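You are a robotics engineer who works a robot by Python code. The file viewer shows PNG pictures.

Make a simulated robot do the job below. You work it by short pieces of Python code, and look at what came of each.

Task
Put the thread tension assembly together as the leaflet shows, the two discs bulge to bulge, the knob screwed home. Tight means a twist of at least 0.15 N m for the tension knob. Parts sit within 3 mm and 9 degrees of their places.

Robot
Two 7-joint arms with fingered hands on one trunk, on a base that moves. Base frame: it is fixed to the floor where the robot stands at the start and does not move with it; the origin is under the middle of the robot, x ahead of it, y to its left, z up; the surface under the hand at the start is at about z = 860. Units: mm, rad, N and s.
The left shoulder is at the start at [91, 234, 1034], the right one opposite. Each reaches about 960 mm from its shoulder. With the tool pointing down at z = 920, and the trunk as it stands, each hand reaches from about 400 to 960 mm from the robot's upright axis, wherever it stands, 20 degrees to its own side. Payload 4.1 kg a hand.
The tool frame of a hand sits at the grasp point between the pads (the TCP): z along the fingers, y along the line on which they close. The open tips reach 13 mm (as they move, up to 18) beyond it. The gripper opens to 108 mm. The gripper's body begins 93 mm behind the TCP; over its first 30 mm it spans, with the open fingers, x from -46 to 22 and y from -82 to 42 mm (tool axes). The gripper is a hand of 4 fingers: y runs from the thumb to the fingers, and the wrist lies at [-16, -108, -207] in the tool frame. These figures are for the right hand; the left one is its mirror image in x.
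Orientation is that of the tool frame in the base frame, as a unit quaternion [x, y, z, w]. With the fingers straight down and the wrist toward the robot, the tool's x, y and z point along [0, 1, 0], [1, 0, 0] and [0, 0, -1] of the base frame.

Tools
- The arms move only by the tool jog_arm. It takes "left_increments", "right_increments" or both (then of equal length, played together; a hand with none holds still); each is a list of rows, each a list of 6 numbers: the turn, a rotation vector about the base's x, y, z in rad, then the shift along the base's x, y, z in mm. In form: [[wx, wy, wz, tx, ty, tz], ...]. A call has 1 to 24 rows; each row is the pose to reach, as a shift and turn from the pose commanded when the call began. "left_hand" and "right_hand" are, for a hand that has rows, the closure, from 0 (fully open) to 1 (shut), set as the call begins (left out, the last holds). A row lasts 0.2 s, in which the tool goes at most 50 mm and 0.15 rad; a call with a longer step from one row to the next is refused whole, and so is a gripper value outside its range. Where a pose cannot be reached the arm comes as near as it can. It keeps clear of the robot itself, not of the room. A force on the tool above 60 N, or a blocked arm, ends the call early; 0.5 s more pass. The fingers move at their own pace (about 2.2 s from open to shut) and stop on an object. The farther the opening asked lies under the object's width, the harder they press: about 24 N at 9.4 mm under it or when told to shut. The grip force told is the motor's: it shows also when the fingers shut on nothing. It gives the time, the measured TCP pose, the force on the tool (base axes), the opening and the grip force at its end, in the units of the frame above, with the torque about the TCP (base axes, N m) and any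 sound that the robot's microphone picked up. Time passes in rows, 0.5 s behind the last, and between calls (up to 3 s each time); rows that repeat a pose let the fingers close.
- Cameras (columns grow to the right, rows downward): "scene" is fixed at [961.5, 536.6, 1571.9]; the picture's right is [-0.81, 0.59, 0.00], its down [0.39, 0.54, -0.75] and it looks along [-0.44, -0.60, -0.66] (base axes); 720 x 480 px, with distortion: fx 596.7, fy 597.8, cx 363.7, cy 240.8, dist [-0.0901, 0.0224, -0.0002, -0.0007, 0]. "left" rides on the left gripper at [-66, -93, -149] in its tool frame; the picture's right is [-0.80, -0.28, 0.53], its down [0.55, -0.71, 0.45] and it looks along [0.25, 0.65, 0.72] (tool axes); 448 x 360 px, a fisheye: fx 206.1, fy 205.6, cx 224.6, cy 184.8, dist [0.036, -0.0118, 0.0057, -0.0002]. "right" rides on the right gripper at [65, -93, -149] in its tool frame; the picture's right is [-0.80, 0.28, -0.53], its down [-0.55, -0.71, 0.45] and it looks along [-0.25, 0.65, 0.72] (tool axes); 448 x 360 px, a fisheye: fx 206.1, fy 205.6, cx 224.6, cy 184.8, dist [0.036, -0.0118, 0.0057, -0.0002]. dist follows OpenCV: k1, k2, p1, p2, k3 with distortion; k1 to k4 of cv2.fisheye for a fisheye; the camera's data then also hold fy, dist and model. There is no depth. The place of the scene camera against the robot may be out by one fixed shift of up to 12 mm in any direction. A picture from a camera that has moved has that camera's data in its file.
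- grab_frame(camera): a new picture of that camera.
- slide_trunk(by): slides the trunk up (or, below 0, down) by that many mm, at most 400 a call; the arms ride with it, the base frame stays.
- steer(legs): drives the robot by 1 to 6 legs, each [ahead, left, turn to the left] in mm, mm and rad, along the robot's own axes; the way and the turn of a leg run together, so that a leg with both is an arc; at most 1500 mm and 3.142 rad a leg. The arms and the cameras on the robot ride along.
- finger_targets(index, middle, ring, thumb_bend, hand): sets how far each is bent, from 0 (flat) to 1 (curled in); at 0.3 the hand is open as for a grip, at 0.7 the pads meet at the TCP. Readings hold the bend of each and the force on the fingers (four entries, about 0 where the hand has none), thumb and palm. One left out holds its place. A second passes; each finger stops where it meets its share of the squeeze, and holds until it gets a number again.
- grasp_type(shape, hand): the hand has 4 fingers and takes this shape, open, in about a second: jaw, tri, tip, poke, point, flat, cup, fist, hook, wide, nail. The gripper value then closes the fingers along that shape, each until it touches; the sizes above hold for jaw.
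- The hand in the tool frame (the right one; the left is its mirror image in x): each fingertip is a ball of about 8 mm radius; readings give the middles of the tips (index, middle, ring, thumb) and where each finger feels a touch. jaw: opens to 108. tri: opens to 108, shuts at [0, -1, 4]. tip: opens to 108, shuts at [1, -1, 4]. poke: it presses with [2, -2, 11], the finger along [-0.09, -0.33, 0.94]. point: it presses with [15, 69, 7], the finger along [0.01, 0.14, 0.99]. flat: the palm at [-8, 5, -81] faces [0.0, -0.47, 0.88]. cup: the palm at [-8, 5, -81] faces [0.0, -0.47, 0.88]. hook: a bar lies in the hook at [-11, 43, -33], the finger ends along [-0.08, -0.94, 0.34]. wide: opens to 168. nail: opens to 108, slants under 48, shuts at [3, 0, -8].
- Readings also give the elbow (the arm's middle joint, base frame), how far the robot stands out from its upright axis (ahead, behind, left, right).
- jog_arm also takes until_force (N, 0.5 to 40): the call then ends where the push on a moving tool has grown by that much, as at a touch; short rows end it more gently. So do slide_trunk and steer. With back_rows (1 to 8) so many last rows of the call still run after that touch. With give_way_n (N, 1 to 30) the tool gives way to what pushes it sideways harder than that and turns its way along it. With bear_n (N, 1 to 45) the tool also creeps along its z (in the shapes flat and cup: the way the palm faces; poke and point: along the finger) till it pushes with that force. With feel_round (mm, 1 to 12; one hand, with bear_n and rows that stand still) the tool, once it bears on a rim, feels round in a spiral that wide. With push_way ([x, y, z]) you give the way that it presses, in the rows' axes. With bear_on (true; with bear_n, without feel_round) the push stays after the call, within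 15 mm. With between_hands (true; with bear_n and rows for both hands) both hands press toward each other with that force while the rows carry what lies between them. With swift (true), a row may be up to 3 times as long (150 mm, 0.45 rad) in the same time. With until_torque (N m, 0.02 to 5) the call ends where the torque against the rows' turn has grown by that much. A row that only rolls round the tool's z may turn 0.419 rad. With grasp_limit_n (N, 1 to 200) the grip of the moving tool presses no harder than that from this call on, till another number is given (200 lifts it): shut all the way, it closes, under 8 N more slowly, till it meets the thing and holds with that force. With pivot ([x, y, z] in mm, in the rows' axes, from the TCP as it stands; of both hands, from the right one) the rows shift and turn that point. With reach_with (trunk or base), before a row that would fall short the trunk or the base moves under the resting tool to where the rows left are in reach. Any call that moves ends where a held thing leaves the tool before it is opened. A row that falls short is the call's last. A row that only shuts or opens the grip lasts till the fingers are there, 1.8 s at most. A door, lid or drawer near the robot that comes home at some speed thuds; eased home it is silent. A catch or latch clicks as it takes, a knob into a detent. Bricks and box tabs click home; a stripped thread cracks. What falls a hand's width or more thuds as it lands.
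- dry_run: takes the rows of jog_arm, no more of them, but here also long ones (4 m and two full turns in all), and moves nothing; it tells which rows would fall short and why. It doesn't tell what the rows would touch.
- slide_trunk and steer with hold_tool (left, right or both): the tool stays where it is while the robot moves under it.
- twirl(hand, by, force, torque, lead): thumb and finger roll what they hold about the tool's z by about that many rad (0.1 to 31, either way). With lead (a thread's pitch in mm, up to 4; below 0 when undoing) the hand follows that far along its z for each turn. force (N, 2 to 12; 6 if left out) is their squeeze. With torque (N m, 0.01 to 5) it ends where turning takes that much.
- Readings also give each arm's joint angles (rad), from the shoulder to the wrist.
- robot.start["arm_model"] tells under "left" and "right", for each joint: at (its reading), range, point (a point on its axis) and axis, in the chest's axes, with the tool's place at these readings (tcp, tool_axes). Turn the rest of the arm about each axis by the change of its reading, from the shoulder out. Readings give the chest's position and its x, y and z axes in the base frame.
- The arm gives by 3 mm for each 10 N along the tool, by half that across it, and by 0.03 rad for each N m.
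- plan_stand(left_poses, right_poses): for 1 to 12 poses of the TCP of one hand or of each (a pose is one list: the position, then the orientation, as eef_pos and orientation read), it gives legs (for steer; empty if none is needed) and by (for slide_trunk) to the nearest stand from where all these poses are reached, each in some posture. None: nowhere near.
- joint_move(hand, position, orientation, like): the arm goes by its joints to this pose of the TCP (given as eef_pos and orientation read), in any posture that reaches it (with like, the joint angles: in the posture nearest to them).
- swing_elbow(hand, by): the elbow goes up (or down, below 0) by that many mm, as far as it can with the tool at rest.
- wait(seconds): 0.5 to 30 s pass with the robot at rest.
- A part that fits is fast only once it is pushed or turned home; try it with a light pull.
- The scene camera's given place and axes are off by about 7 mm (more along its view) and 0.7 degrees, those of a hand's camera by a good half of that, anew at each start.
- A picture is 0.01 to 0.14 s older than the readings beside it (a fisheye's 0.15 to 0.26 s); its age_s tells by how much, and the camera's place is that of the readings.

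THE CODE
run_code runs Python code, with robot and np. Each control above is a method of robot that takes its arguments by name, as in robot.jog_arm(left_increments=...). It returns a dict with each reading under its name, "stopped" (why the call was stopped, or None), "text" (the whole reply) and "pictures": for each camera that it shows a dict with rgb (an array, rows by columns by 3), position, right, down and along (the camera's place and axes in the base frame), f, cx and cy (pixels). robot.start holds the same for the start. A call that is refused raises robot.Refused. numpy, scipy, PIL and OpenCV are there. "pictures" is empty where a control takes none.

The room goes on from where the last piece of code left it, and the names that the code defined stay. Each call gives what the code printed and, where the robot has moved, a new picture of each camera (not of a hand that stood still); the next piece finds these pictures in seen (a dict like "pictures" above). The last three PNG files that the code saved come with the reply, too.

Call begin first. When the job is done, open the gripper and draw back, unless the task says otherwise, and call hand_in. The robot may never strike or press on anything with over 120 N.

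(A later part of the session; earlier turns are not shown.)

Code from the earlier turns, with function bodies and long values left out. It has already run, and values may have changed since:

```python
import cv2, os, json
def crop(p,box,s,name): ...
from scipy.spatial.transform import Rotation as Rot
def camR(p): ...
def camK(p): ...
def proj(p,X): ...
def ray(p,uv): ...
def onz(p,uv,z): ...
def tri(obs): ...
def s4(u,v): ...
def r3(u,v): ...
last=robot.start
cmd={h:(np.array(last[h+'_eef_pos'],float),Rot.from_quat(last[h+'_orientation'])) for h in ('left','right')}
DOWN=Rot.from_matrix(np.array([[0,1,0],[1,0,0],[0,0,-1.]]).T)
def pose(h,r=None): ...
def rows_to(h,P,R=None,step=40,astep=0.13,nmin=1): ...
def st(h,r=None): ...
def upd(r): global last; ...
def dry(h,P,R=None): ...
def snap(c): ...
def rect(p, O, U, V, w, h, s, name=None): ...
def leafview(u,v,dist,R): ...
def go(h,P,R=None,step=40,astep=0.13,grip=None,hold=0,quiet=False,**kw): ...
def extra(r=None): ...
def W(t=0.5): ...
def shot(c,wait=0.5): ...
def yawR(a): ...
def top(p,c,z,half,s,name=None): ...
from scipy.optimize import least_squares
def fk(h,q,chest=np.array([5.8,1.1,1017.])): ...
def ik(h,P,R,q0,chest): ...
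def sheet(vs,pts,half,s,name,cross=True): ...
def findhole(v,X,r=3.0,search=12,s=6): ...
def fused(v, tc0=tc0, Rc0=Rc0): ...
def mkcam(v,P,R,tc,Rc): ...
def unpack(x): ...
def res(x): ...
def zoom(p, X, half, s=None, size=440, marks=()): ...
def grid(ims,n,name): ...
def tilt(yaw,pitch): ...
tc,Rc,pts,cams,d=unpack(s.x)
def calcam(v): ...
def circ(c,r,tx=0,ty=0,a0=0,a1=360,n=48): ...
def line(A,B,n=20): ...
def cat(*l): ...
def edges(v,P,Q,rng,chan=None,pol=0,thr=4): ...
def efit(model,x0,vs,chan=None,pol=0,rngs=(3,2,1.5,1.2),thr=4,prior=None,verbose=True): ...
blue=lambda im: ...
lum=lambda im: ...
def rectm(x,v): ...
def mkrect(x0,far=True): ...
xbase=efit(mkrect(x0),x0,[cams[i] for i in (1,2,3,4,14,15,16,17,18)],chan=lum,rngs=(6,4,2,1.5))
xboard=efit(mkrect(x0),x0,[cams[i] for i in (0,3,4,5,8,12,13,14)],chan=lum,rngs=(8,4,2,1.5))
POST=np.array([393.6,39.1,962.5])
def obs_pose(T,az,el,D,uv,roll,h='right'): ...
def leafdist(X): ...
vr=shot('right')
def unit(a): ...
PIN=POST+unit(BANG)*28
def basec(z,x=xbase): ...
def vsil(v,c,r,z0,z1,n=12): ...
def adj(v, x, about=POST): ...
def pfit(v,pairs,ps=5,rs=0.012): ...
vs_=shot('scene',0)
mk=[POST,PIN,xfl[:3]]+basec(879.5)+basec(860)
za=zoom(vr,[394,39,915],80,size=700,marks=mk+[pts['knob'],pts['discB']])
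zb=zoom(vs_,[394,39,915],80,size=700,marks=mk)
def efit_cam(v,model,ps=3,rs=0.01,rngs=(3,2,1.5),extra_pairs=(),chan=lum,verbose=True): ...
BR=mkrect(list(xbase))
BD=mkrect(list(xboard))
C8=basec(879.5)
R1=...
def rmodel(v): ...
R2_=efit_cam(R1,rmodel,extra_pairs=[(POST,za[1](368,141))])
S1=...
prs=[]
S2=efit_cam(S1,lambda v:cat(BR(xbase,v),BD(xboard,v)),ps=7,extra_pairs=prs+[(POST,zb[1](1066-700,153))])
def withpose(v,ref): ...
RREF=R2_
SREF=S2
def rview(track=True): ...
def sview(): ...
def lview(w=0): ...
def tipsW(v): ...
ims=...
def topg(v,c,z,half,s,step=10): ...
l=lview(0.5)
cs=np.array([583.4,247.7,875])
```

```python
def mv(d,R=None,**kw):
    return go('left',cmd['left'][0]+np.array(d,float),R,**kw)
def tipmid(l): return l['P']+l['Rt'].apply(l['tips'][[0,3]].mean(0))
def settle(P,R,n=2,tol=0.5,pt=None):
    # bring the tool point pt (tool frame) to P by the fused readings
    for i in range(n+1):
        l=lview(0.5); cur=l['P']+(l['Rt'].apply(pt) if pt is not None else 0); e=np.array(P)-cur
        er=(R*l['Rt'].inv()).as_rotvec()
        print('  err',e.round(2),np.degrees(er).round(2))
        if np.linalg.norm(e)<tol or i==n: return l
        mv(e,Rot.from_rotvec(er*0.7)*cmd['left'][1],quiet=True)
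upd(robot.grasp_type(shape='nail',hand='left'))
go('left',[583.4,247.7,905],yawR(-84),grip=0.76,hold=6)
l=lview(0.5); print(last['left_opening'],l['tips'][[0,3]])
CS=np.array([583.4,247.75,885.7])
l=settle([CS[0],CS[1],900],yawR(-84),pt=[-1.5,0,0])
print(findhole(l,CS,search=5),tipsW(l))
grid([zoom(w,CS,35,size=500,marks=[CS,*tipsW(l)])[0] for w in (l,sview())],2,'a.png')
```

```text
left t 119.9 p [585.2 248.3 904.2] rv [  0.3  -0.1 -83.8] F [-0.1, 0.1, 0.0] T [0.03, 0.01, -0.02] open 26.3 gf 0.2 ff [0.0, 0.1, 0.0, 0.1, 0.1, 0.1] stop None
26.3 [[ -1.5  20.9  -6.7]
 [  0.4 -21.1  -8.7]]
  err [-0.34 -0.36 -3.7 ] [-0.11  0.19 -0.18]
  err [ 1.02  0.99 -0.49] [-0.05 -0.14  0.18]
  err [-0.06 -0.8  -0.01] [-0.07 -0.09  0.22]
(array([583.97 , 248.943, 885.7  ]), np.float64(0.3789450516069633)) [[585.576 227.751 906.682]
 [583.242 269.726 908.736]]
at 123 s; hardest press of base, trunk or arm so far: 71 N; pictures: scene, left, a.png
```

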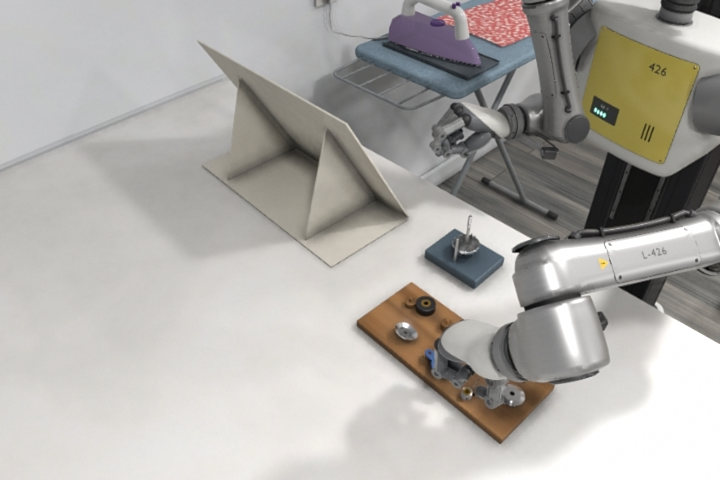

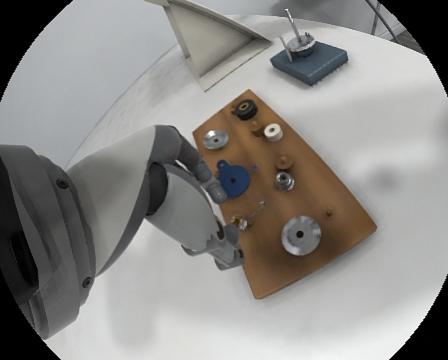

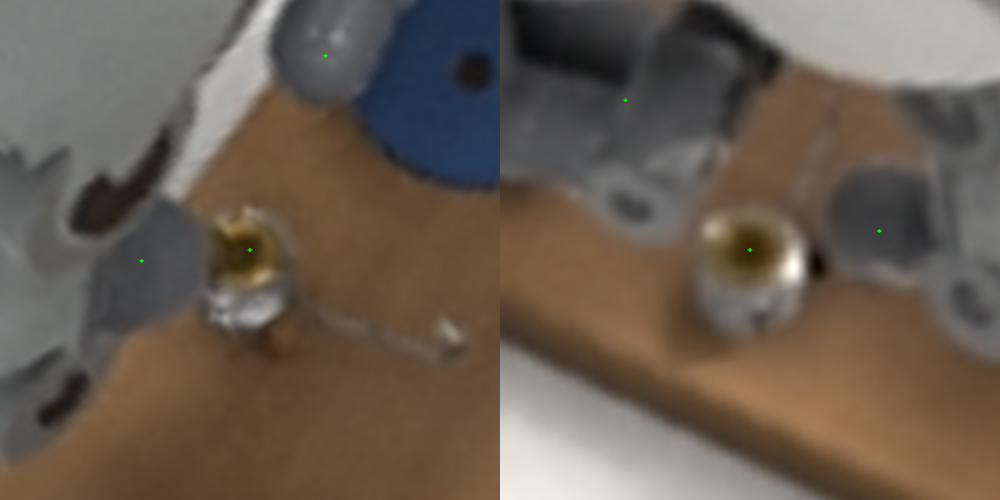

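```python
mv([0,0,-19],step=6,until_force=4); l=lview(0.5); print(l['P'],tipsW(l))
c0=cmd['left']
mv([0,0,-8],step=0.7,until_force=2.0); extra(); l=lview(0.6); st('left'); print(l['P'],tipsW(l),cmd['left'][0],c0[0])
grid([zoom(w,CS,35,size=500,marks=[CS,*tipsW(l)])[0] for w in (l,sview())],2,'a.png')
```

```text
left t 124.3 p [585.7 248.1 882.2] rv [ -0.1   0.1 -84.3] F [-0.4, -0.8, -0.1] T [0.0, -0.02, 0.01] open 26.3 gf 0.0 ff [0.1, 0.1, 0.0, 0.0, 0.1, 0.1] stop None
[585.285 247.814 881.797] [[585.909 226.864 888.48 ]
 [583.583 268.841 890.516]]
left t 128.1 p [583.9 248.4 876.1] rv [ -0.1   0.1 -84.3] F [-0.1, 0.1, 1.9] T [-0.05, -0.01, -0.02] open 26.6 gf 0.0 ff [1.4, 0.1, 0.1, 0.0, 0.1, 0.1] stop stopped in row 12 (left hand): the force on the tool changed by as much as was asked; the commanded pose now lies on the row's line, as far along as the tool got
left joints allow a turn about the tool's z of: [0.0, -0.873]
hardest press of base, trunk or arm so far: 71 N
stops so far: 1
stopped in row 12 (left hand): the force on the tool changed by as much as was asked; the commanded pose now lies on the row's line, as far along as the tool got
left t 128.7 p [583.9 248.4 876.1] rv [ -0.1   0.1 -84.3] F [0.5, -1.0, 1.7] T [-0.06, -0.03, -0.01] open 26.6 gf 0.1 ff [1.3, 0.0, 0.0, 0.1, 0.0, 0.0] stop None
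[584.393 248.406 875.277] [[585.444 227.395 882.654]
 [582.679 269.43  884.001]] [583.9 248.4 876.1] [584.078 248.327 881.803]
at 129 s; hardest press of base, trunk or arm so far: 71 N; pictures: scene, left, a.png
```

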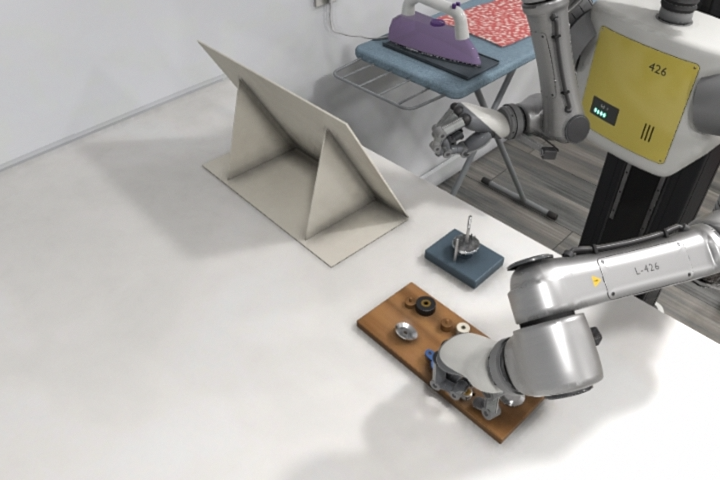

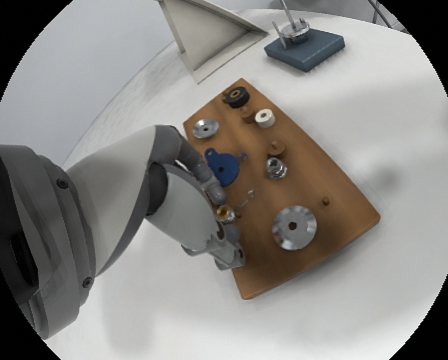

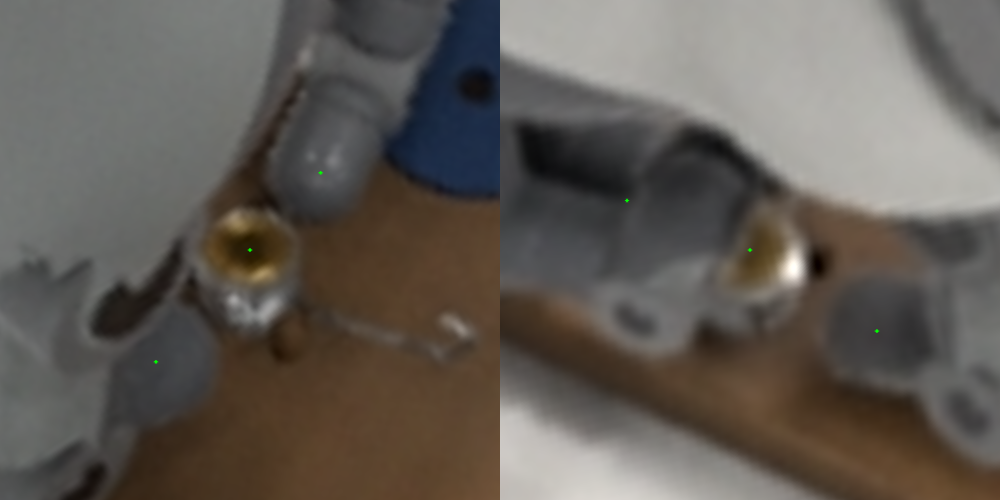

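```python
mv([0,0,0],grip=1.0,hold=10,grasp_limit_n=6,bear_n=2); extra(); l=lview(0.5); st('left'); print(l['P'],l['tips'][[0,3]],tipsW(l))
ims=[zoom(w,CS,35,size=450,marks=[CS,*tipsW(l)])[0] for w in (l,sview())]
grid(ims,2,'a.png')
```

```text
left t 131.8 p [584.8 248.9 873.8] rv [ -0.1   0.1 -84.3] F [-0.1, -1.4, 1.0] T [-0.02, 0.01, -0.01] open 12.3 gf 6.4 ff [6.4, 0.0, 0.0, 0.0, 5.1, 0.0] stop None
left joints allow a turn about the tool's z of: [0.0, -0.873]
hardest press of base, trunk or arm so far: 71 N
stops so far: 1
left t 132.3 p [584.8 248.9 873.8] rv [ -0.1   0.1 -84.3] F [-0.2, -0.4, 1.8] T [-0.01, 0.02, 0.01] open 12.3 gf 6.0 ff [6.3, 0.1, 0.1, 0.1, 5.0, 0.0] stop None
[585.141 248.617 874.244] [[ -3.4  11.7  -8.3]
 [ -1.5 -13.7 -10.3]] [[582.965 236.623 882.536]
 [582.299 262.083 884.57 ]]
at 132 s; hardest press of base, trunk or arm so far: 71 N; pictures: scene, left, a.png
```

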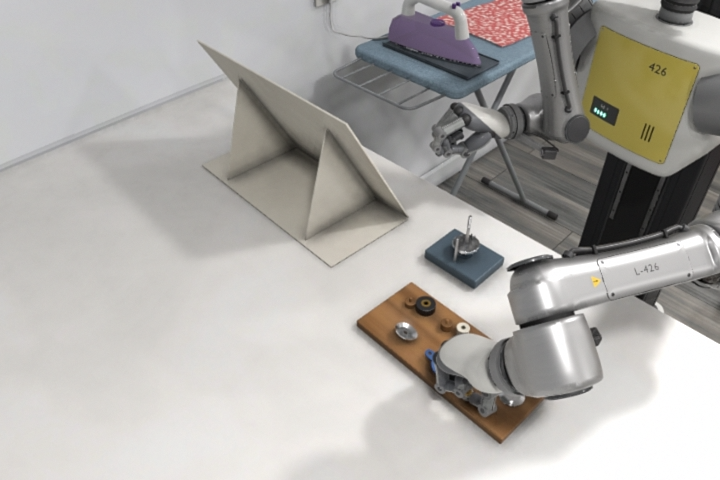

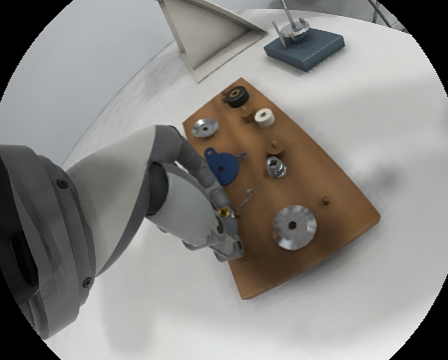

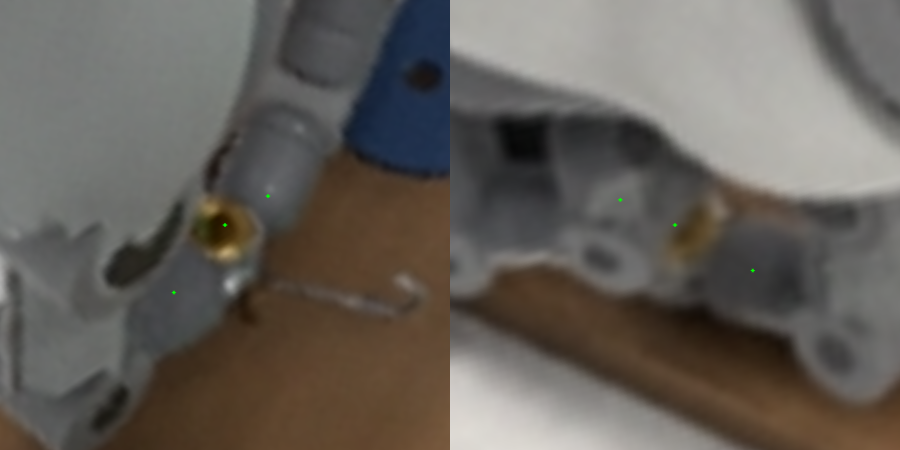

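```python
mv([0,0,32],step=6); l=lview(0.5); ims=[zoom(w,l['P'],35,size=440)[0] for w in (l,sview())]; ims.append(ims[0]*0)
mv([0,0,85],step=25,quiet=True)
go('left',[394,39,985],yawR(-86),step=30,hold=2); l=lview(0.7); st('left'); print(l['P'],tipsW(l))
def tri3(X,half=30,size=440,marks=(),w=0.6,name='a.png',pre=()):
    global l,rv,sv,Z
    l=lview(w); rv=rview(); sv=sview()
    Z=[zoom(v,X,half,size=size,marks=marks) for v in (rv,sv,l)]
    grid(list(pre)+[z[0] for z in Z],3,name)
tri3([394,39,978],marks=[POST],pre=ims)
```

```text
left t 134.0 p [585.7 247.8 906.7] rv [ -0.1   0.1 -84.3] F [-0.5, -0.1, 0.1] T [-0.03, 0.03, 0.04] open 12.1 gf 6.1 ff [4.8, 0.1, 0.0, 0.1, 4.6, 0.1] stop None
left t 139.3 p [393.8  38.3 985.4] rv [ -0.1  -0.1 -86.1] F [-0.2, 1.0, 0.9] T [-0.03, 0.01, 0.0] open 11.3 gf 5.4 ff [4.7, 0.0, 0.1, 0.0, 4.7, 0.0] stop None
left t 140.0 p [393.8  38.3 985.4] rv [ -0.1  -0.1 -86.1] F [0.7, 0.1, -0.7] T [0.02, 0.02, -0.01] open 11.7 gf 6.0 ff [4.7, 0.0, 0.1, 0.0, 4.8, 0.1] stop None
[394.079  37.778 985.642] [[391.498  25.882 993.958]
 [391.984  51.98  994.822]]
at 141 s; hardest press of base, trunk or arm so far: 71 N; pictures: scene, left, a.png
```

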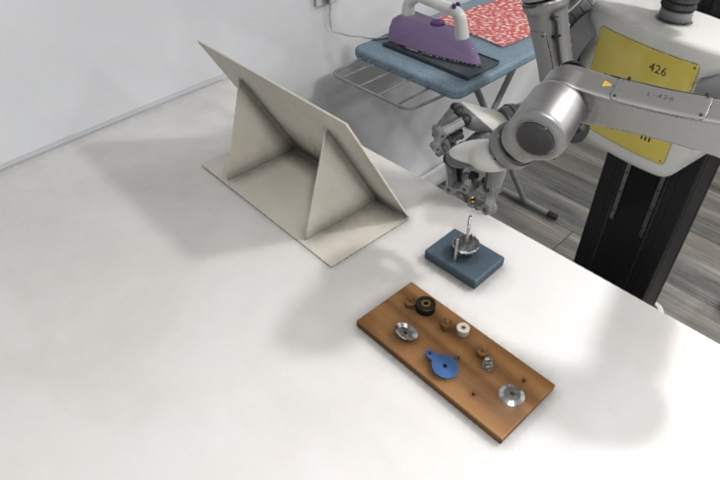

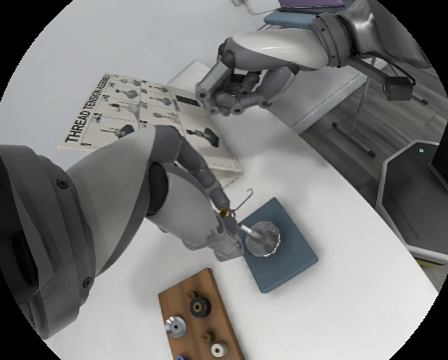

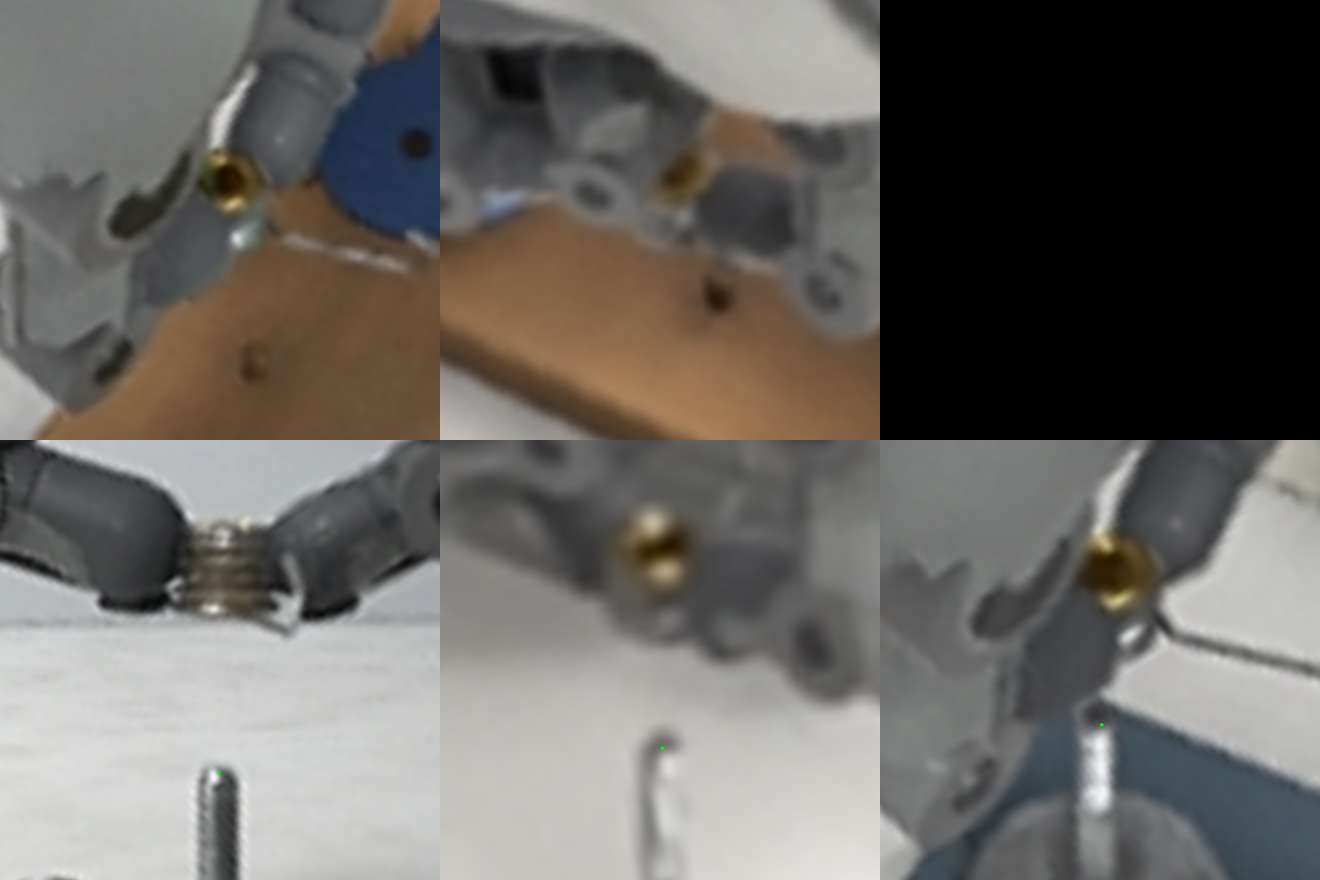

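```python
POST[2]=963.3
def regr(v):
    return efit_cam(v,lambda w:cat(vsil(w,POST,3,938,959,16),line(C8[3]+(C8[0]-C8[3])*.03,C8[3]+(C8[0]-C8[3])*.2,8),line(C8[3]+(C8[0]-C8[3])*.77,C8[3]+(C8[0]-C8[3])*.97,8),line(C8[2],C8[3]),BD(xboard,w)),ps=0.7,rs=0.0015,rngs=(2,1.5),verbose=False)
def regl(v,verbose=False):
    return efit_cam(v,lambda w:cat(BR(xbase,w),BD(xboard,w)),ps=0.6,rs=0.002,rngs=(2.5,1.5),verbose=verbose)
def tri3(X,half=30,size=440,marks=(),w=0.6,name='a.png',pre=()):
    global l,rv,sv,Z,lraw
    lraw=lview(w); l=regl(lraw); rv=regr(rview()); sv=sview()
    # tool pose implied by the registered camera
    l['Rt']=Rot.from_matrix(camR(l))*Rc.inv(); l['P']=l['position']-l['Rt'].apply(tc)
    print('tool',l['P'],np.degrees((l['Rt']*DOWN.inv()).as_rotvec()),'raw',lraw['P'],'rcam',rv['position']-RREF['position'])
    Z=[zoom(v,X,half,size=size,marks=marks) for v in (rv,sv,l)]
    grid(list(pre)+[z[0] for z in Z],3,name)
def T3(r=None,s=None,l_=None,size=440):
    o=[]
    if r is not None: o.append((rv,Z[0][1](r[0],r[1])))
    if s is not None: o.append((sv,Z[1][1](s[0]-size,s[1])))
    if l_ is not None: o.append((l,Z[2][1](l_[0]-2*size,l_[1])))
    X,e=tri(o); print(X,np.round(e,2).tolist()); return X
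print(T3(r=(225,86),s=(658,110),l_=(1115,130)))
tri3([384,37,985],half=36,marks=[POST])
```

```text
[393.     37.804 996.035] [[0.25, 0.33], [0.02, -0.28], [0.12, 0.66]]
[393.     37.804 996.035]
tool [393.354  37.711 985.566] [ -0.056  -0.07  -86.046] raw [394.156  37.831 985.677] rcam [ 0.024 -0.066 -0.1  ]
at 141 s; hardest press of base, trunk or arm so far: 71 N; pictures: scene, a.png
```

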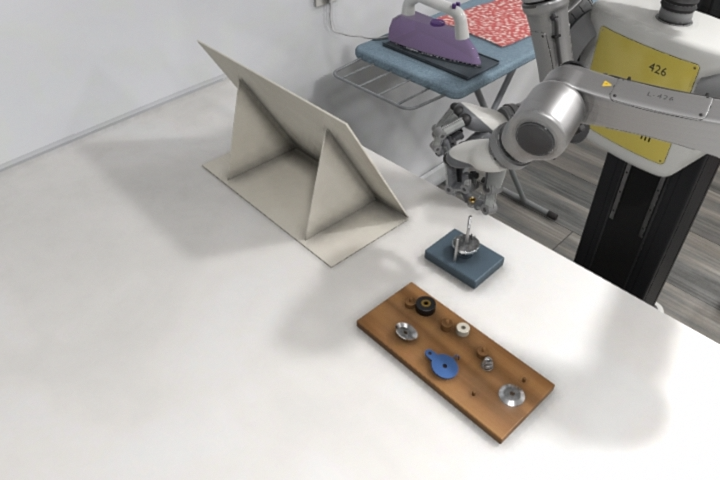

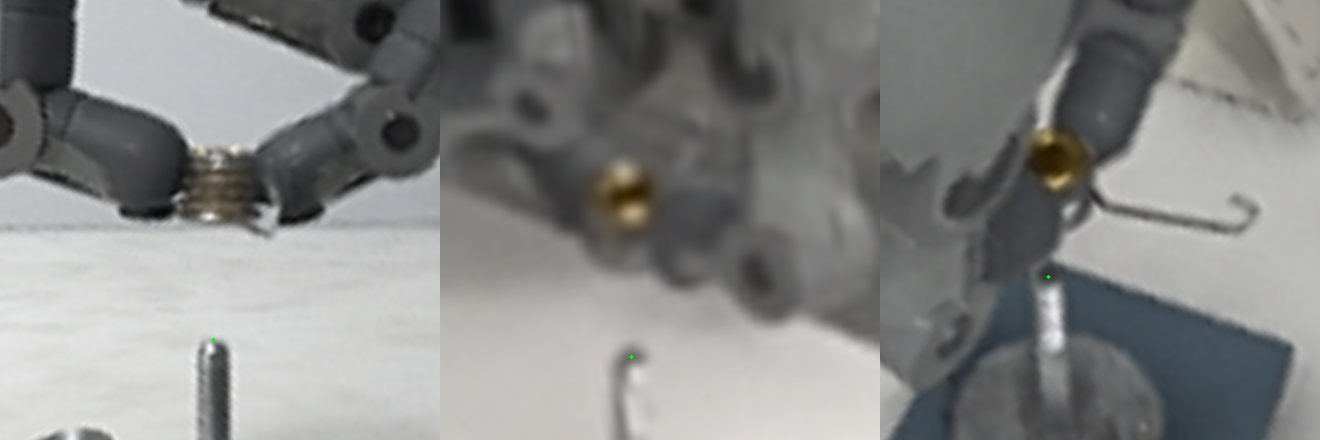

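```python
H=T3(r=(218,149),s=(626,197),l_=(1058,159))
A1=T3(r=(268,235),l_=(1236,231))
A0=onz(l,Z[2][1](1110-880,209),A1[2]); print(A0)
az=lambda d: np.degrees(np.arctan2(d[1],d[0]))%360
print(az(A1-H),az(A1-A0),np.linalg.norm((A1-H)[:2]))
Ht=l['Rt'].inv().apply(H-l['P']); At=l['Rt'].inv().apply(A1-l['P']); print(Ht,At)
def moveto(pt_tool,target,dyaw=0,dR=None,**kw):
    # from the last registered tool pose: turn, and put the tool point on target
    D=Rot.from_euler('z',dyaw,degrees=True) if dR is None else dR
    Pn=np.array(target,float)-(D*l['Rt']).apply(pt_tool); d=Pn-l['P']; print('move',d)
    return mv(d,D*cmd['left'][1],**kw)
dy=189.2-az(A1-H)
moveto(Ht,[POST[0],POST[1],POST[2]+12+4],dy,step=5,hold=1)
tri3([388,38,972],half=30,marks=[POST,POST+[0,0,16]])
```

```text
[392.34   37.607 995.724] [[0.02, 1.03], [0.35, -0.52], [-0.46, 0.83]]
[363.918  27.529 984.596] [[0.56, -0.05], [0.25, 0.36]]
[383.814  34.002 984.596]
199.5243738868563 198.02078014149515 30.155537522419497
[ -1.018   0.048 -10.158] [-30.068   8.127   0.978]
move [  1.263   1.309 -16.424]
left t 142.7 p [394.5  40.3 968.2] rv [  0.1  -0.3 -96.1] F [0.9, 0.5, 0.3] T [0.01, 0.01, 0.02] open 11.5 gf 5.7 ff [4.7, 0.0, 0.0, 0.0, 4.6, 0.0] stop None
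tool [394.411  40.613 969.062] [  0.102  -0.283 -96.119] raw [394.203  40.347 968.026] rcam [-0.093 -0.003 -0.048]
at 143 s; hardest press of base, trunk or arm so far: 71 N; pictures: scene, left, a.png
```

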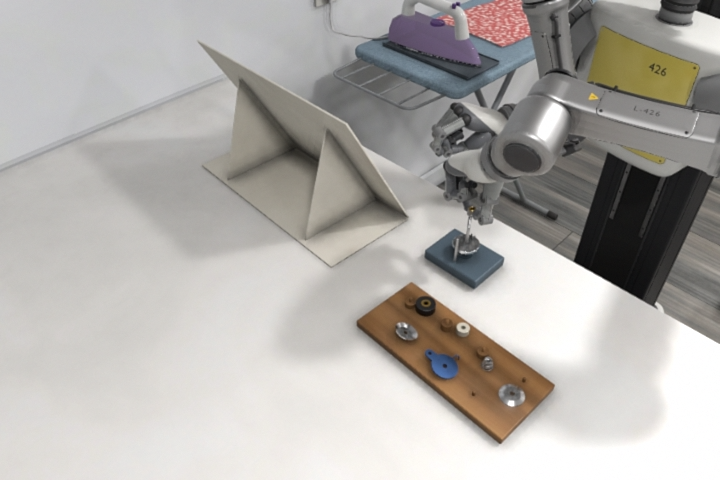

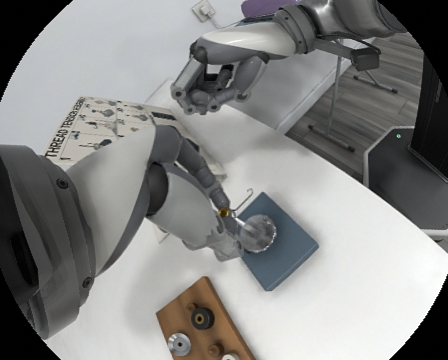

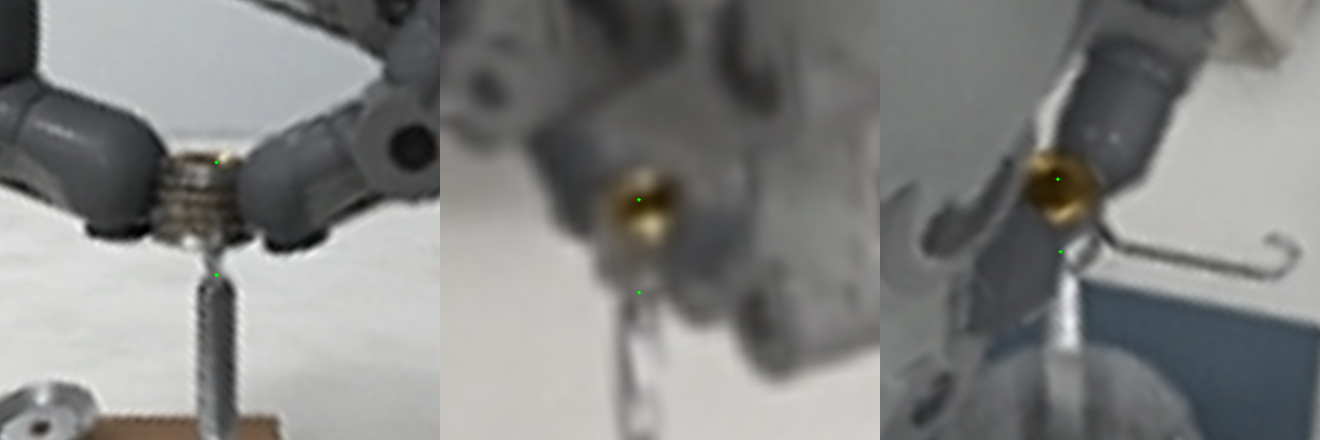

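```python
H=T3(r=(201,159),s=(646,205),l_=(1059,186))
Ht=l['Rt'].inv().apply(H-l['P']); print(Ht)
moveto(Ht,[POST[0],POST[1],POST[2]+12+2],step=5,hold=1)
tri3([393.6,39.1,970],half=20,marks=[POST,POST+[0,0,14]])
```

```text
[393.274  40.68  979.462] [[0.29, 0.57], [0.28, -0.23], [-0.2, 0.61]]
[ -1.094   0.073 -10.405]
move [ 0.326 -1.58  -2.162]
left t 144.2 p [394.7  38.8 966.5] rv [  0.1  -0.3 -96.1] F [0.1, 0.1, -0.1] T [-0.01, -0.02, -0.06] open 11.7 gf 6.2 ff [4.7, 0.0, 0.0, 0.0, 4.7, 0.0] stop None
tool [394.434  39.362 966.997] [  0.107  -0.193 -96.093] raw [394.751  38.678 967.073] rcam [-0.094 -0.051 -0.032]
at 145 s; hardest press of base, trunk or arm so far: 71 N; pictures: scene, a.png
```

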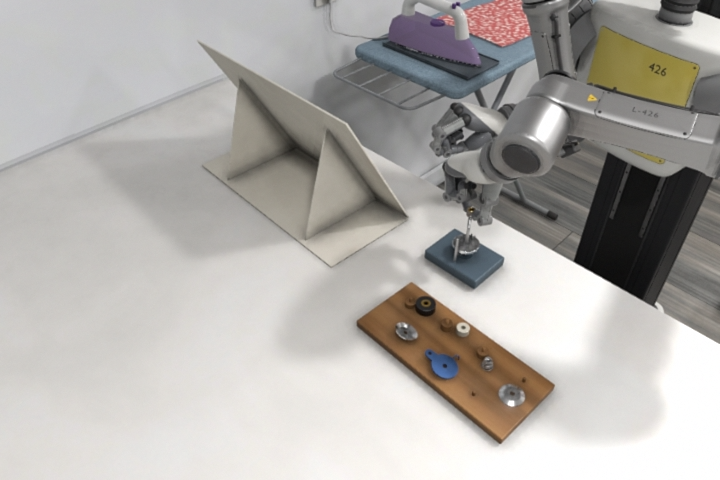

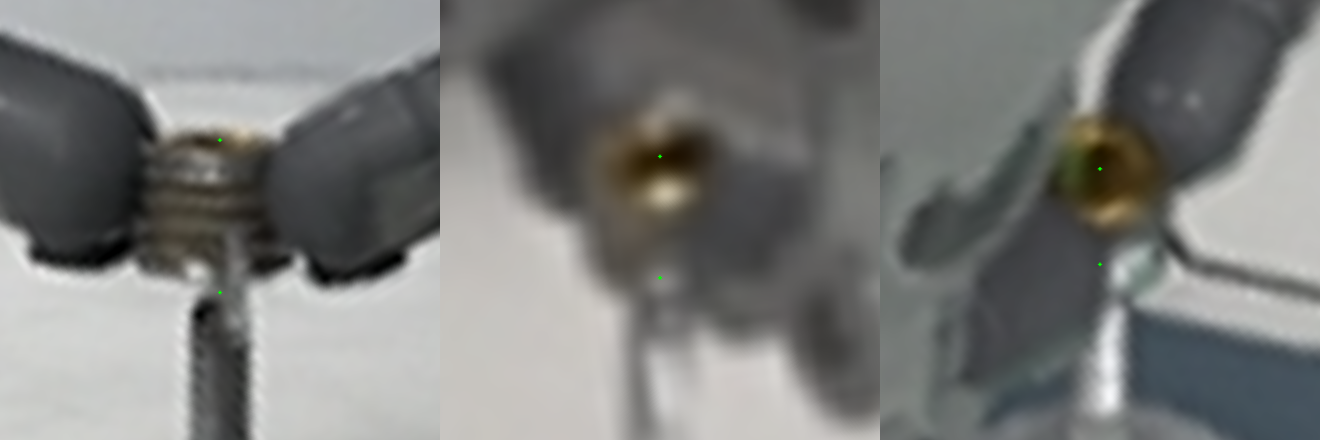

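```python
mv([0.3,-0.5,0],hold=1,quiet=True)
mv([0,0,-9],step=0.75,until_force=2.5); 
tri3([393.6,39.1,962],half=25,marks=[POST]); st('left')
```

```text
left t 148.6 p [395.   38.9 956.8] rv [  0.1  -0.3 -96.1] F [-1.6, 1.2, 0.0] T [0.0, 0.0, -0.02] open 11.9 gf 5.9 ff [4.4, 0.1, 0.0, 0.1, 4.7, 0.0] stop None
tool [395.2    38.243 956.89 ] [  0.064  -0.358 -96.179] raw [395.429  38.71  956.295] rcam [-0.46   0.003  0.136]
left t 149.2 p [395.   39.  956.8] rv [  0.1  -0.3 -96.1] F [-1.9, 0.8, 1.1] T [-0.01, -0.03, 0.02] open 11.8 gf 6.4 ff [4.5, 0.0, 0.0, 0.0, 4.6, 0.2] stop None
at 149 s; hardest press of base, trunk or arm so far: 71 N; pictures: scene, left, a.png
```

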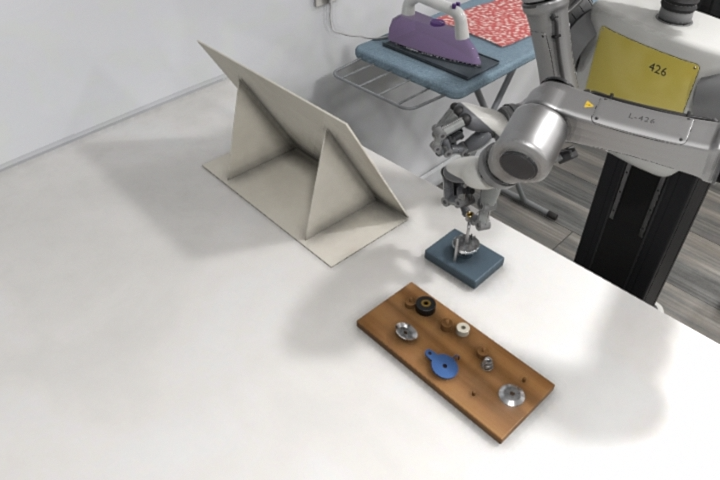

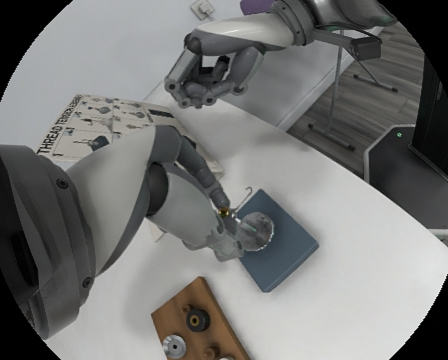

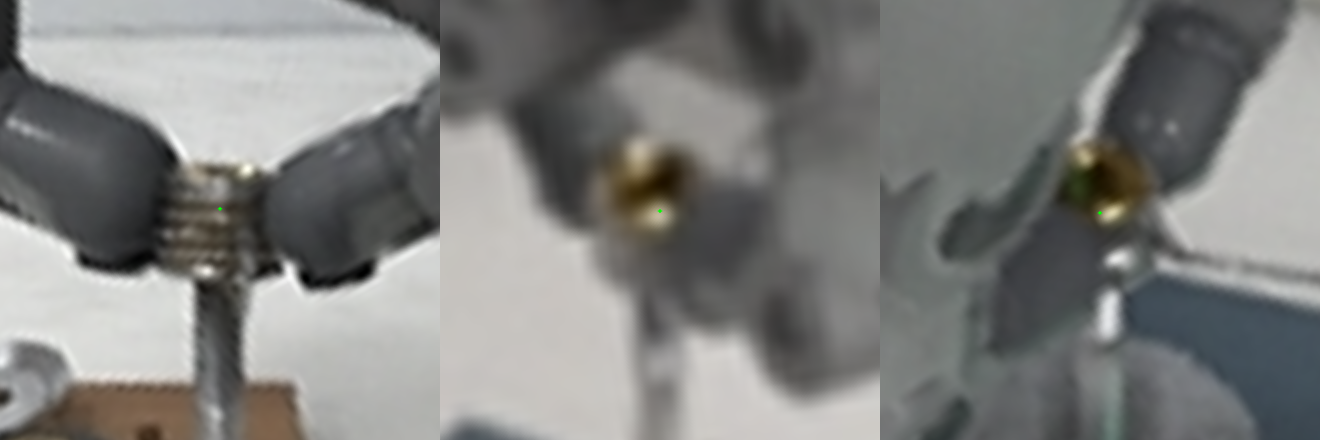

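```python
from scipy.spatial import cKDTree
def boxpts(a,b,n=9): return np.array(np.meshgrid(*[np.linspace(a[i],b[i],n) for i in range(3)])).reshape(3,-1).T
def handgap(P,R):
    pr,Rr_=pose('right'); A=pr+Rr_.apply(boxpts([-51,-56,-140],[26,44,-12],12)); B=np.array(P)+R.apply(boxpts([-25,-70,-140],[51,69,11],12))
    return cKDTree(A).query(B)[0].min()
print([round(handgap([394,39,z],cmd['left'][1])) for z in (957,930,905)])
mv([-0.5,0.3,-12],step=1.5,until_force=3.5)
if not last['stopped']: mv([0,0,-24],step=2,until_force=3.5)
tri3([385,38,915],half=28); st('left')
```

```text
[46, 46, 46]
left t 151.5 p [393.7  39.1 945.4] rv [  0.1  -0.3 -96.1] F [-0.5, -0.4, 0.2] T [0.02, 0.0, 0.0] open 11.9 gf 5.6 ff [4.5, 0.0, 0.1, 0.1, 4.4, 0.0] stop None
left t 154.4 p [394.5  38.2 921.1] rv [  0.1  -0.3 -96.1] F [-0.3, 0.0, 0.5] T [-0.01, -0.03, -0.03] open 12.2 gf 6.0 ff [4.2, 0.1, 0.0, 0.0, 4.7, 0.0] stop None
tool [394.298  38.528 921.26 ] [  0.073  -0.3   -96.264] raw [394.769  38.549 921.064] rcam [-0.371 -1.381  0.246]
left t 155.0 p [394.7  38.4 920.2] rv [  0.1  -0.3 -96.1] F [-0.6, 0.2, -0.7] T [0.02, 0.0, 0.02] open 11.3 gf 6.2 ff [4.4, 0.0, 0.1, 0.0, 4.4, 0.0] stop None
at 155 s; hardest press of base, trunk or arm so far: 71 N; pictures: scene, left, a.png
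```

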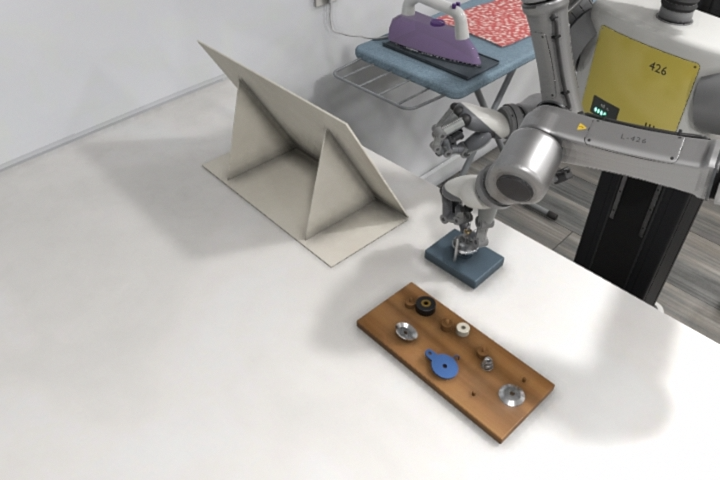

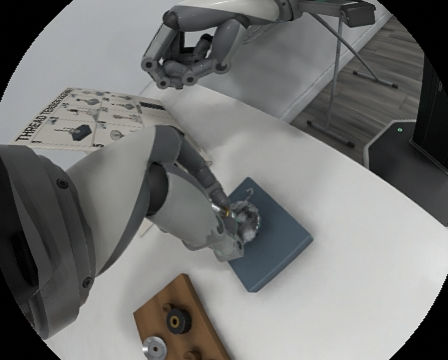

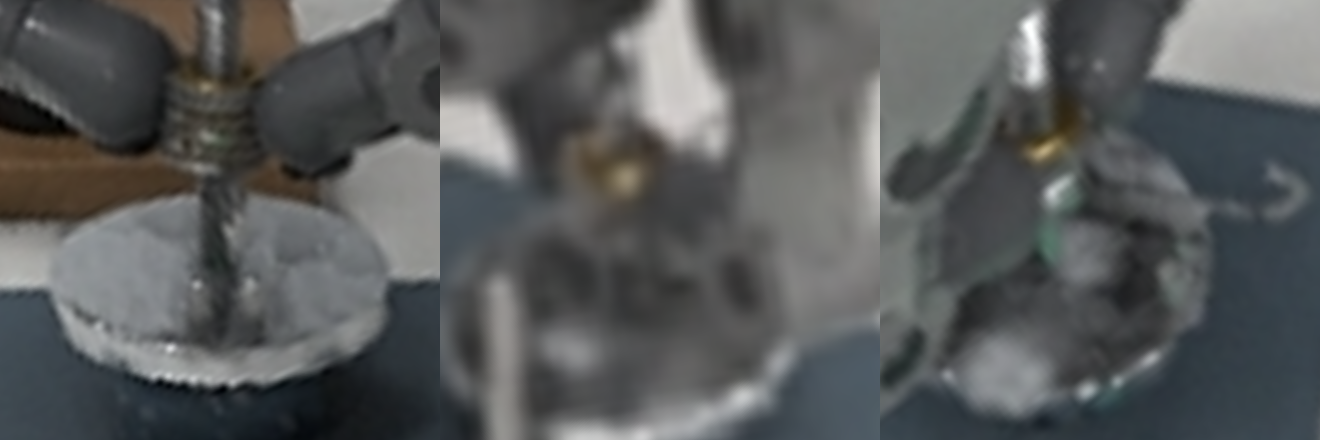

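```python
mv([0,0,-17],step=0.8,until_force=2.5)
tri3([385,38,910],half=28); st('left')
```

```text
left t 160.1 p [395.1  37.8 906.5] rv [  0.1  -0.3 -96.1] F [0.0, 0.5, 1.5] T [-0.05, 0.0, -0.01] open 11.2 gf 5.7 ff [5.6, 0.0, 0.0, 0.1, 5.1, 0.0] stop stopped in row 22 (left hand): the force on the tool changed by as much as was asked; the commanded pose now lies on the row's line, as far along as the tool got
tool [394.853  38.083 906.099] [  0.175  -0.245 -96.301] raw [395.244  37.989 905.913] rcam [-0.545 -0.389  0.373]
left t 160.7 p [395.1  37.8 906.5] rv [  0.1  -0.3 -96.1] F [-1.0, 0.1, 0.0] T [-0.02, -0.02, 0.02] open 11.4 gf 5.6 ff [5.0, 0.1, 0.0, 0.0, 4.4, 0.1] stop None
at 161 s; hardest press of base, trunk or arm so far: 71 N; pictures: scene, left, a.png
```

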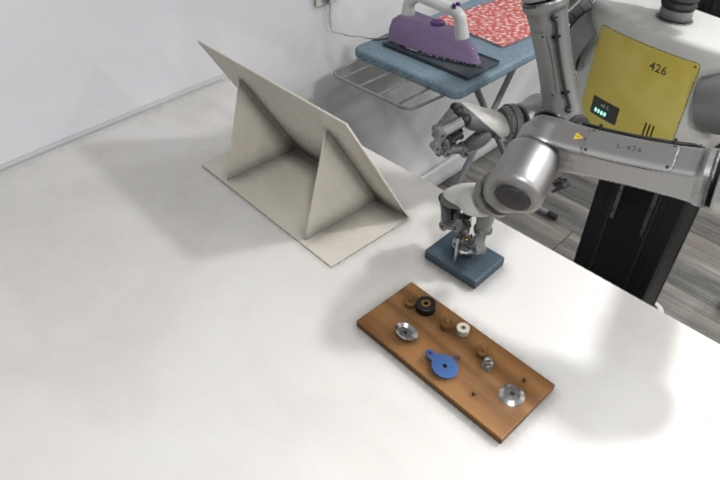

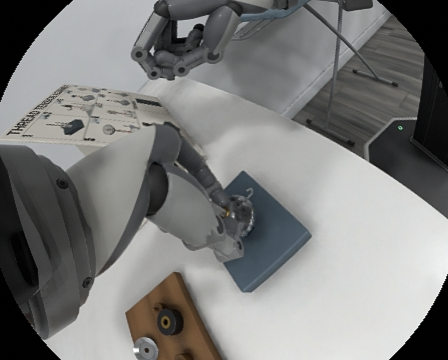

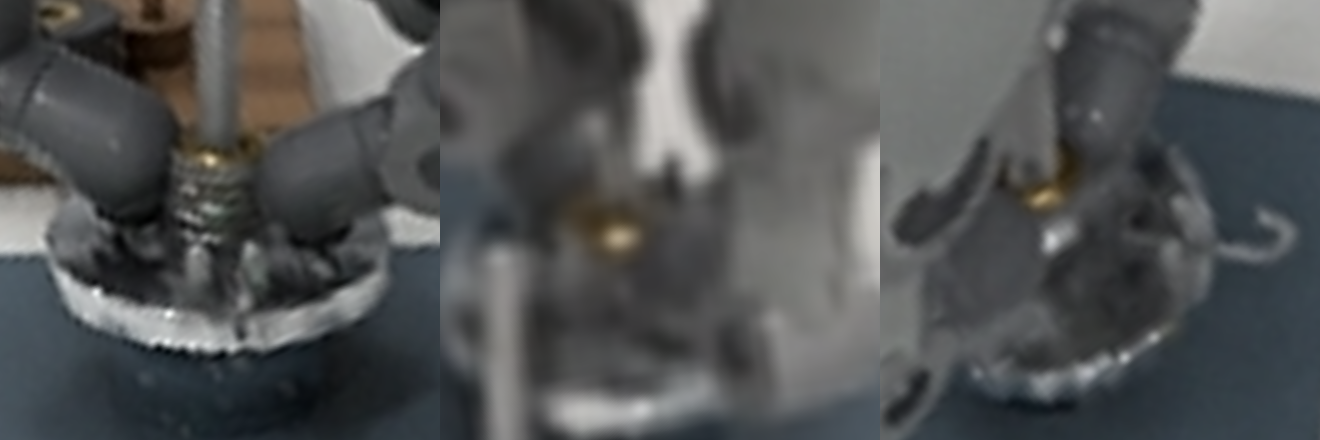

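```python
mv([0,0,0.3],Rot.from_euler('z',-2,degrees=True)*cmd['left'][1],hold=1,quiet=True)
mv([0,0,0.5],grip=0.76,hold=6)
mv([0,0,80],step=10)
tri3([385,38,915],half=35)
```

```text
left t 164.0 p [393.6  39.1 905.8] rv [  0.   -0.4 -98.3] F [0.2, 0.1, 0.8] T [0.01, 0.01, 0.03] open 27.2 gf 0.1 ff [0.4, 0.0, 0.0, 0.0, 0.0, 0.0] stop None
left t 166.1 p [397.3  36.6 987.6] rv [  0.   -0.4 -98.4] F [0.4, 0.1, -0.3] T [0.0, 0.02, -0.02] open 25.8 gf 0.0 ff [0.1, 0.1, 0.1, 0.0, 0.0, 0.0] stop None
tool [395.298  38.789 987.186] [ -0.074  -0.246 -98.24 ] raw [396.173  38.82  986.236] rcam [-0.096 -0.187 -0.135]
at 167 s; hardest press of base, trunk or arm so far: 71 N; pictures: scene, left, a.png
```

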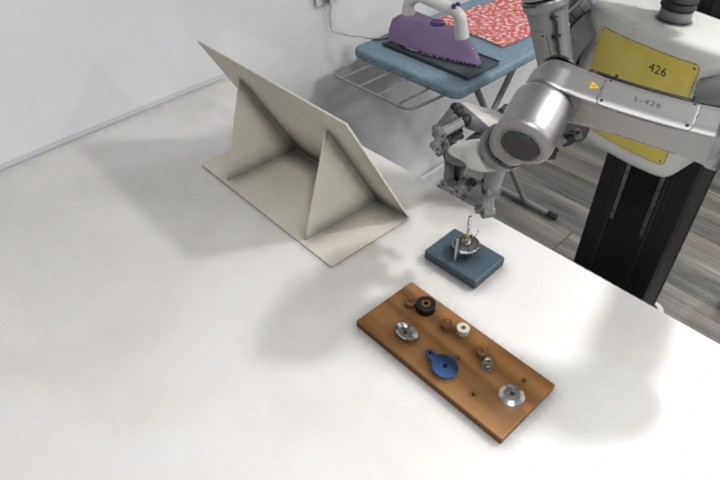

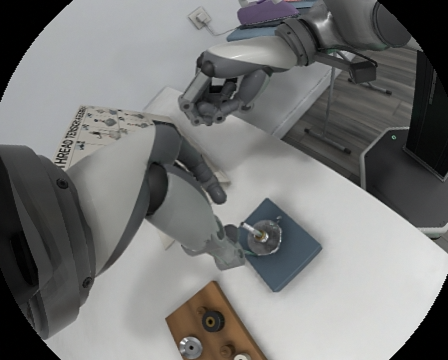

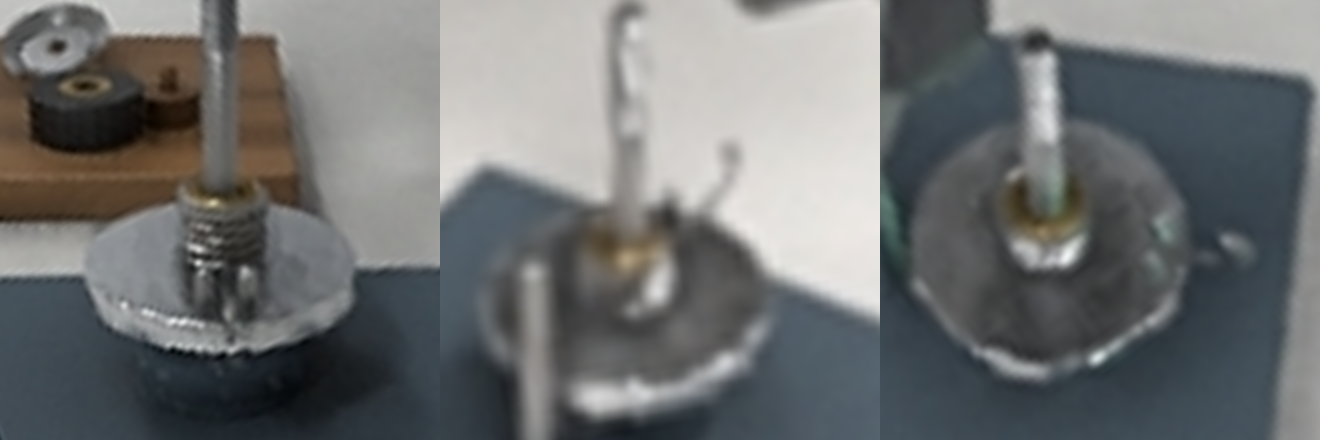

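```python
def plateR(x): # x: cx cy cz tx ty yaw
    n_=np.array([x[3],x[4],1.]); n_/=np.linalg.norm(n_); ax=np.cross([0,0,1.],n_)
    return Rot.from_rotvec(ax/max(np.linalg.norm(ax),1e-12)*np.arccos(n_[2]))*Rot.from_euler('z',x[5],degrees=True)
def arc(x,v,c,r,t,a0,a1,n,hole=False,x0=None):
    # silhouette of a plate (top face z=0, thickness t) round local centre c
    R=plateR(x); a=np.radians(np.linspace(a0,a1,n)); x0=x if x0 is None else x0
    cl=plateR(x0).inv().apply(v['position']-np.array(x0[:3]))
    near=(np.cos(a)*cl[0]+np.sin(a)*cl[1])>0
    z=np.where(near!=hole,-t,0.)
    f=lambda a: np.array(x[:3])+R.apply(np.stack([c[0]+r*np.cos(a),c[1]+r*np.sin(a),z],1))
    return f(a),f(a+.01)
def mkblue(x0):
    return lambda x,v: cat(arc(x,v,(0,0),x[6],x[7],25,250,40,x0=x0),arc(x,v,(0,0),x[6],x[7],290,335,8,x0=x0),arc(x,v,(x[8],0),x[9],x[7],-90,90,14,x0=x0))
x0=[576.9,195,880.6,-.1,.2,-77.5,20.3,1.5,28,7]
xb=efit(mkblue(x0),x0,[cams[i] for i in (4,5,6,7,8,9,10,12,13,14)],chan=blue,rngs=(2.5,2,1.5))
Rb=plateR(xb); print('slope',np.degrees(np.arctan(np.hypot(xb[3],xb[4]))),'low side az',az(xb[3:5]))
for a in range(0,360,30): print(a,az(Rb.apply(unit(a))).round(),(xb[:3]+Rb.apply(unit(a)*xb[6]+[0,0,-xb[7]])).round(1))
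for a in (-110,-120,-130):
    rows=rows_to('left',[577,195,876],yawR(a),step=100,astep=.3)
    print(a,robot.dry_run(left_increments=[[float(x) for x in r] for r in rows])['text'][:420])
grid([topg(w,xb[:3],880,40,5.5) for w in (cams[5],cams[7],cams[10])],3,'a.png')
```

```text
fit [577.093 194.858 879.513  -0.127   0.148 -75.733  20.469  -0.472  27.204   7.725] n 617 mad 0.29
slope 11.047383357376527 low side az 130.48343979573502
0 284.0 [581.9 175.3 883.5]
30 314.0 [591.1 180.6 883.9]
60 345.0 [596.5 189.6 883.2]
90 15.0 [596.8 200.1 881.7]
120 44.0 [591.7 209.2 879.7]
150 74.0 [582.7 214.5 877.8]
180 104.0 [572.2 214.5 876.5]
210 134.0 [563.  209.3 876.1]
240 165.0 [557.5 200.2 876.7]
270 195.0 [557.3 189.8 878.2]
300 224.0 [562.4 180.7 880.2]
330 254.0 [571.3 175.4 882.2]
-110 left hand would fall short: row 3 (row 3: the arm is stretched; short by 17.0 mm and 0.017 rad; no clear posture reaches the last pose from here; it does with the base 100.0 mm ahead and 0.0 to the left; it does with the tool turned by [0.227, -0.471, 0.0] rad about the base axes; with reach_with the robot looks for a place from which the rows are in reach)
left fingertips at the last pose, as now bent (base frame): 
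-120 left hand would fall short: row 3 (row 3: the arm is stretched; short by 34.0 mm and 0.052 rad; no clear posture reaches the last pose from here; it does with the base 100.0 mm ahead and 0.0 to the left; it does with the tool turned by [0.14, -0.506, 0.0] rad about the base axes; with reach_with the robot looks for a place from which the rows are in reach)
left fingertips at the last pose, as now bent (base frame): [
-130 left hand would fall short: row 3 (row 3: the arm is stretched; short by 48.0 mm and 0.105 rad; no clear posture reaches the last pose from here; it does with the base 100.0 mm ahead and 0.0 to the left; it does with the tool turned by [0.052, -0.524, 0.0] rad about the base axes; with reach_with the robot looks for a place from which the rows are in reach)
left fingertips at the last pose, as now bent (base frame):
at 167 s; hardest press of base, trunk or arm so far: 71 N; pictures: scene, a.png
```

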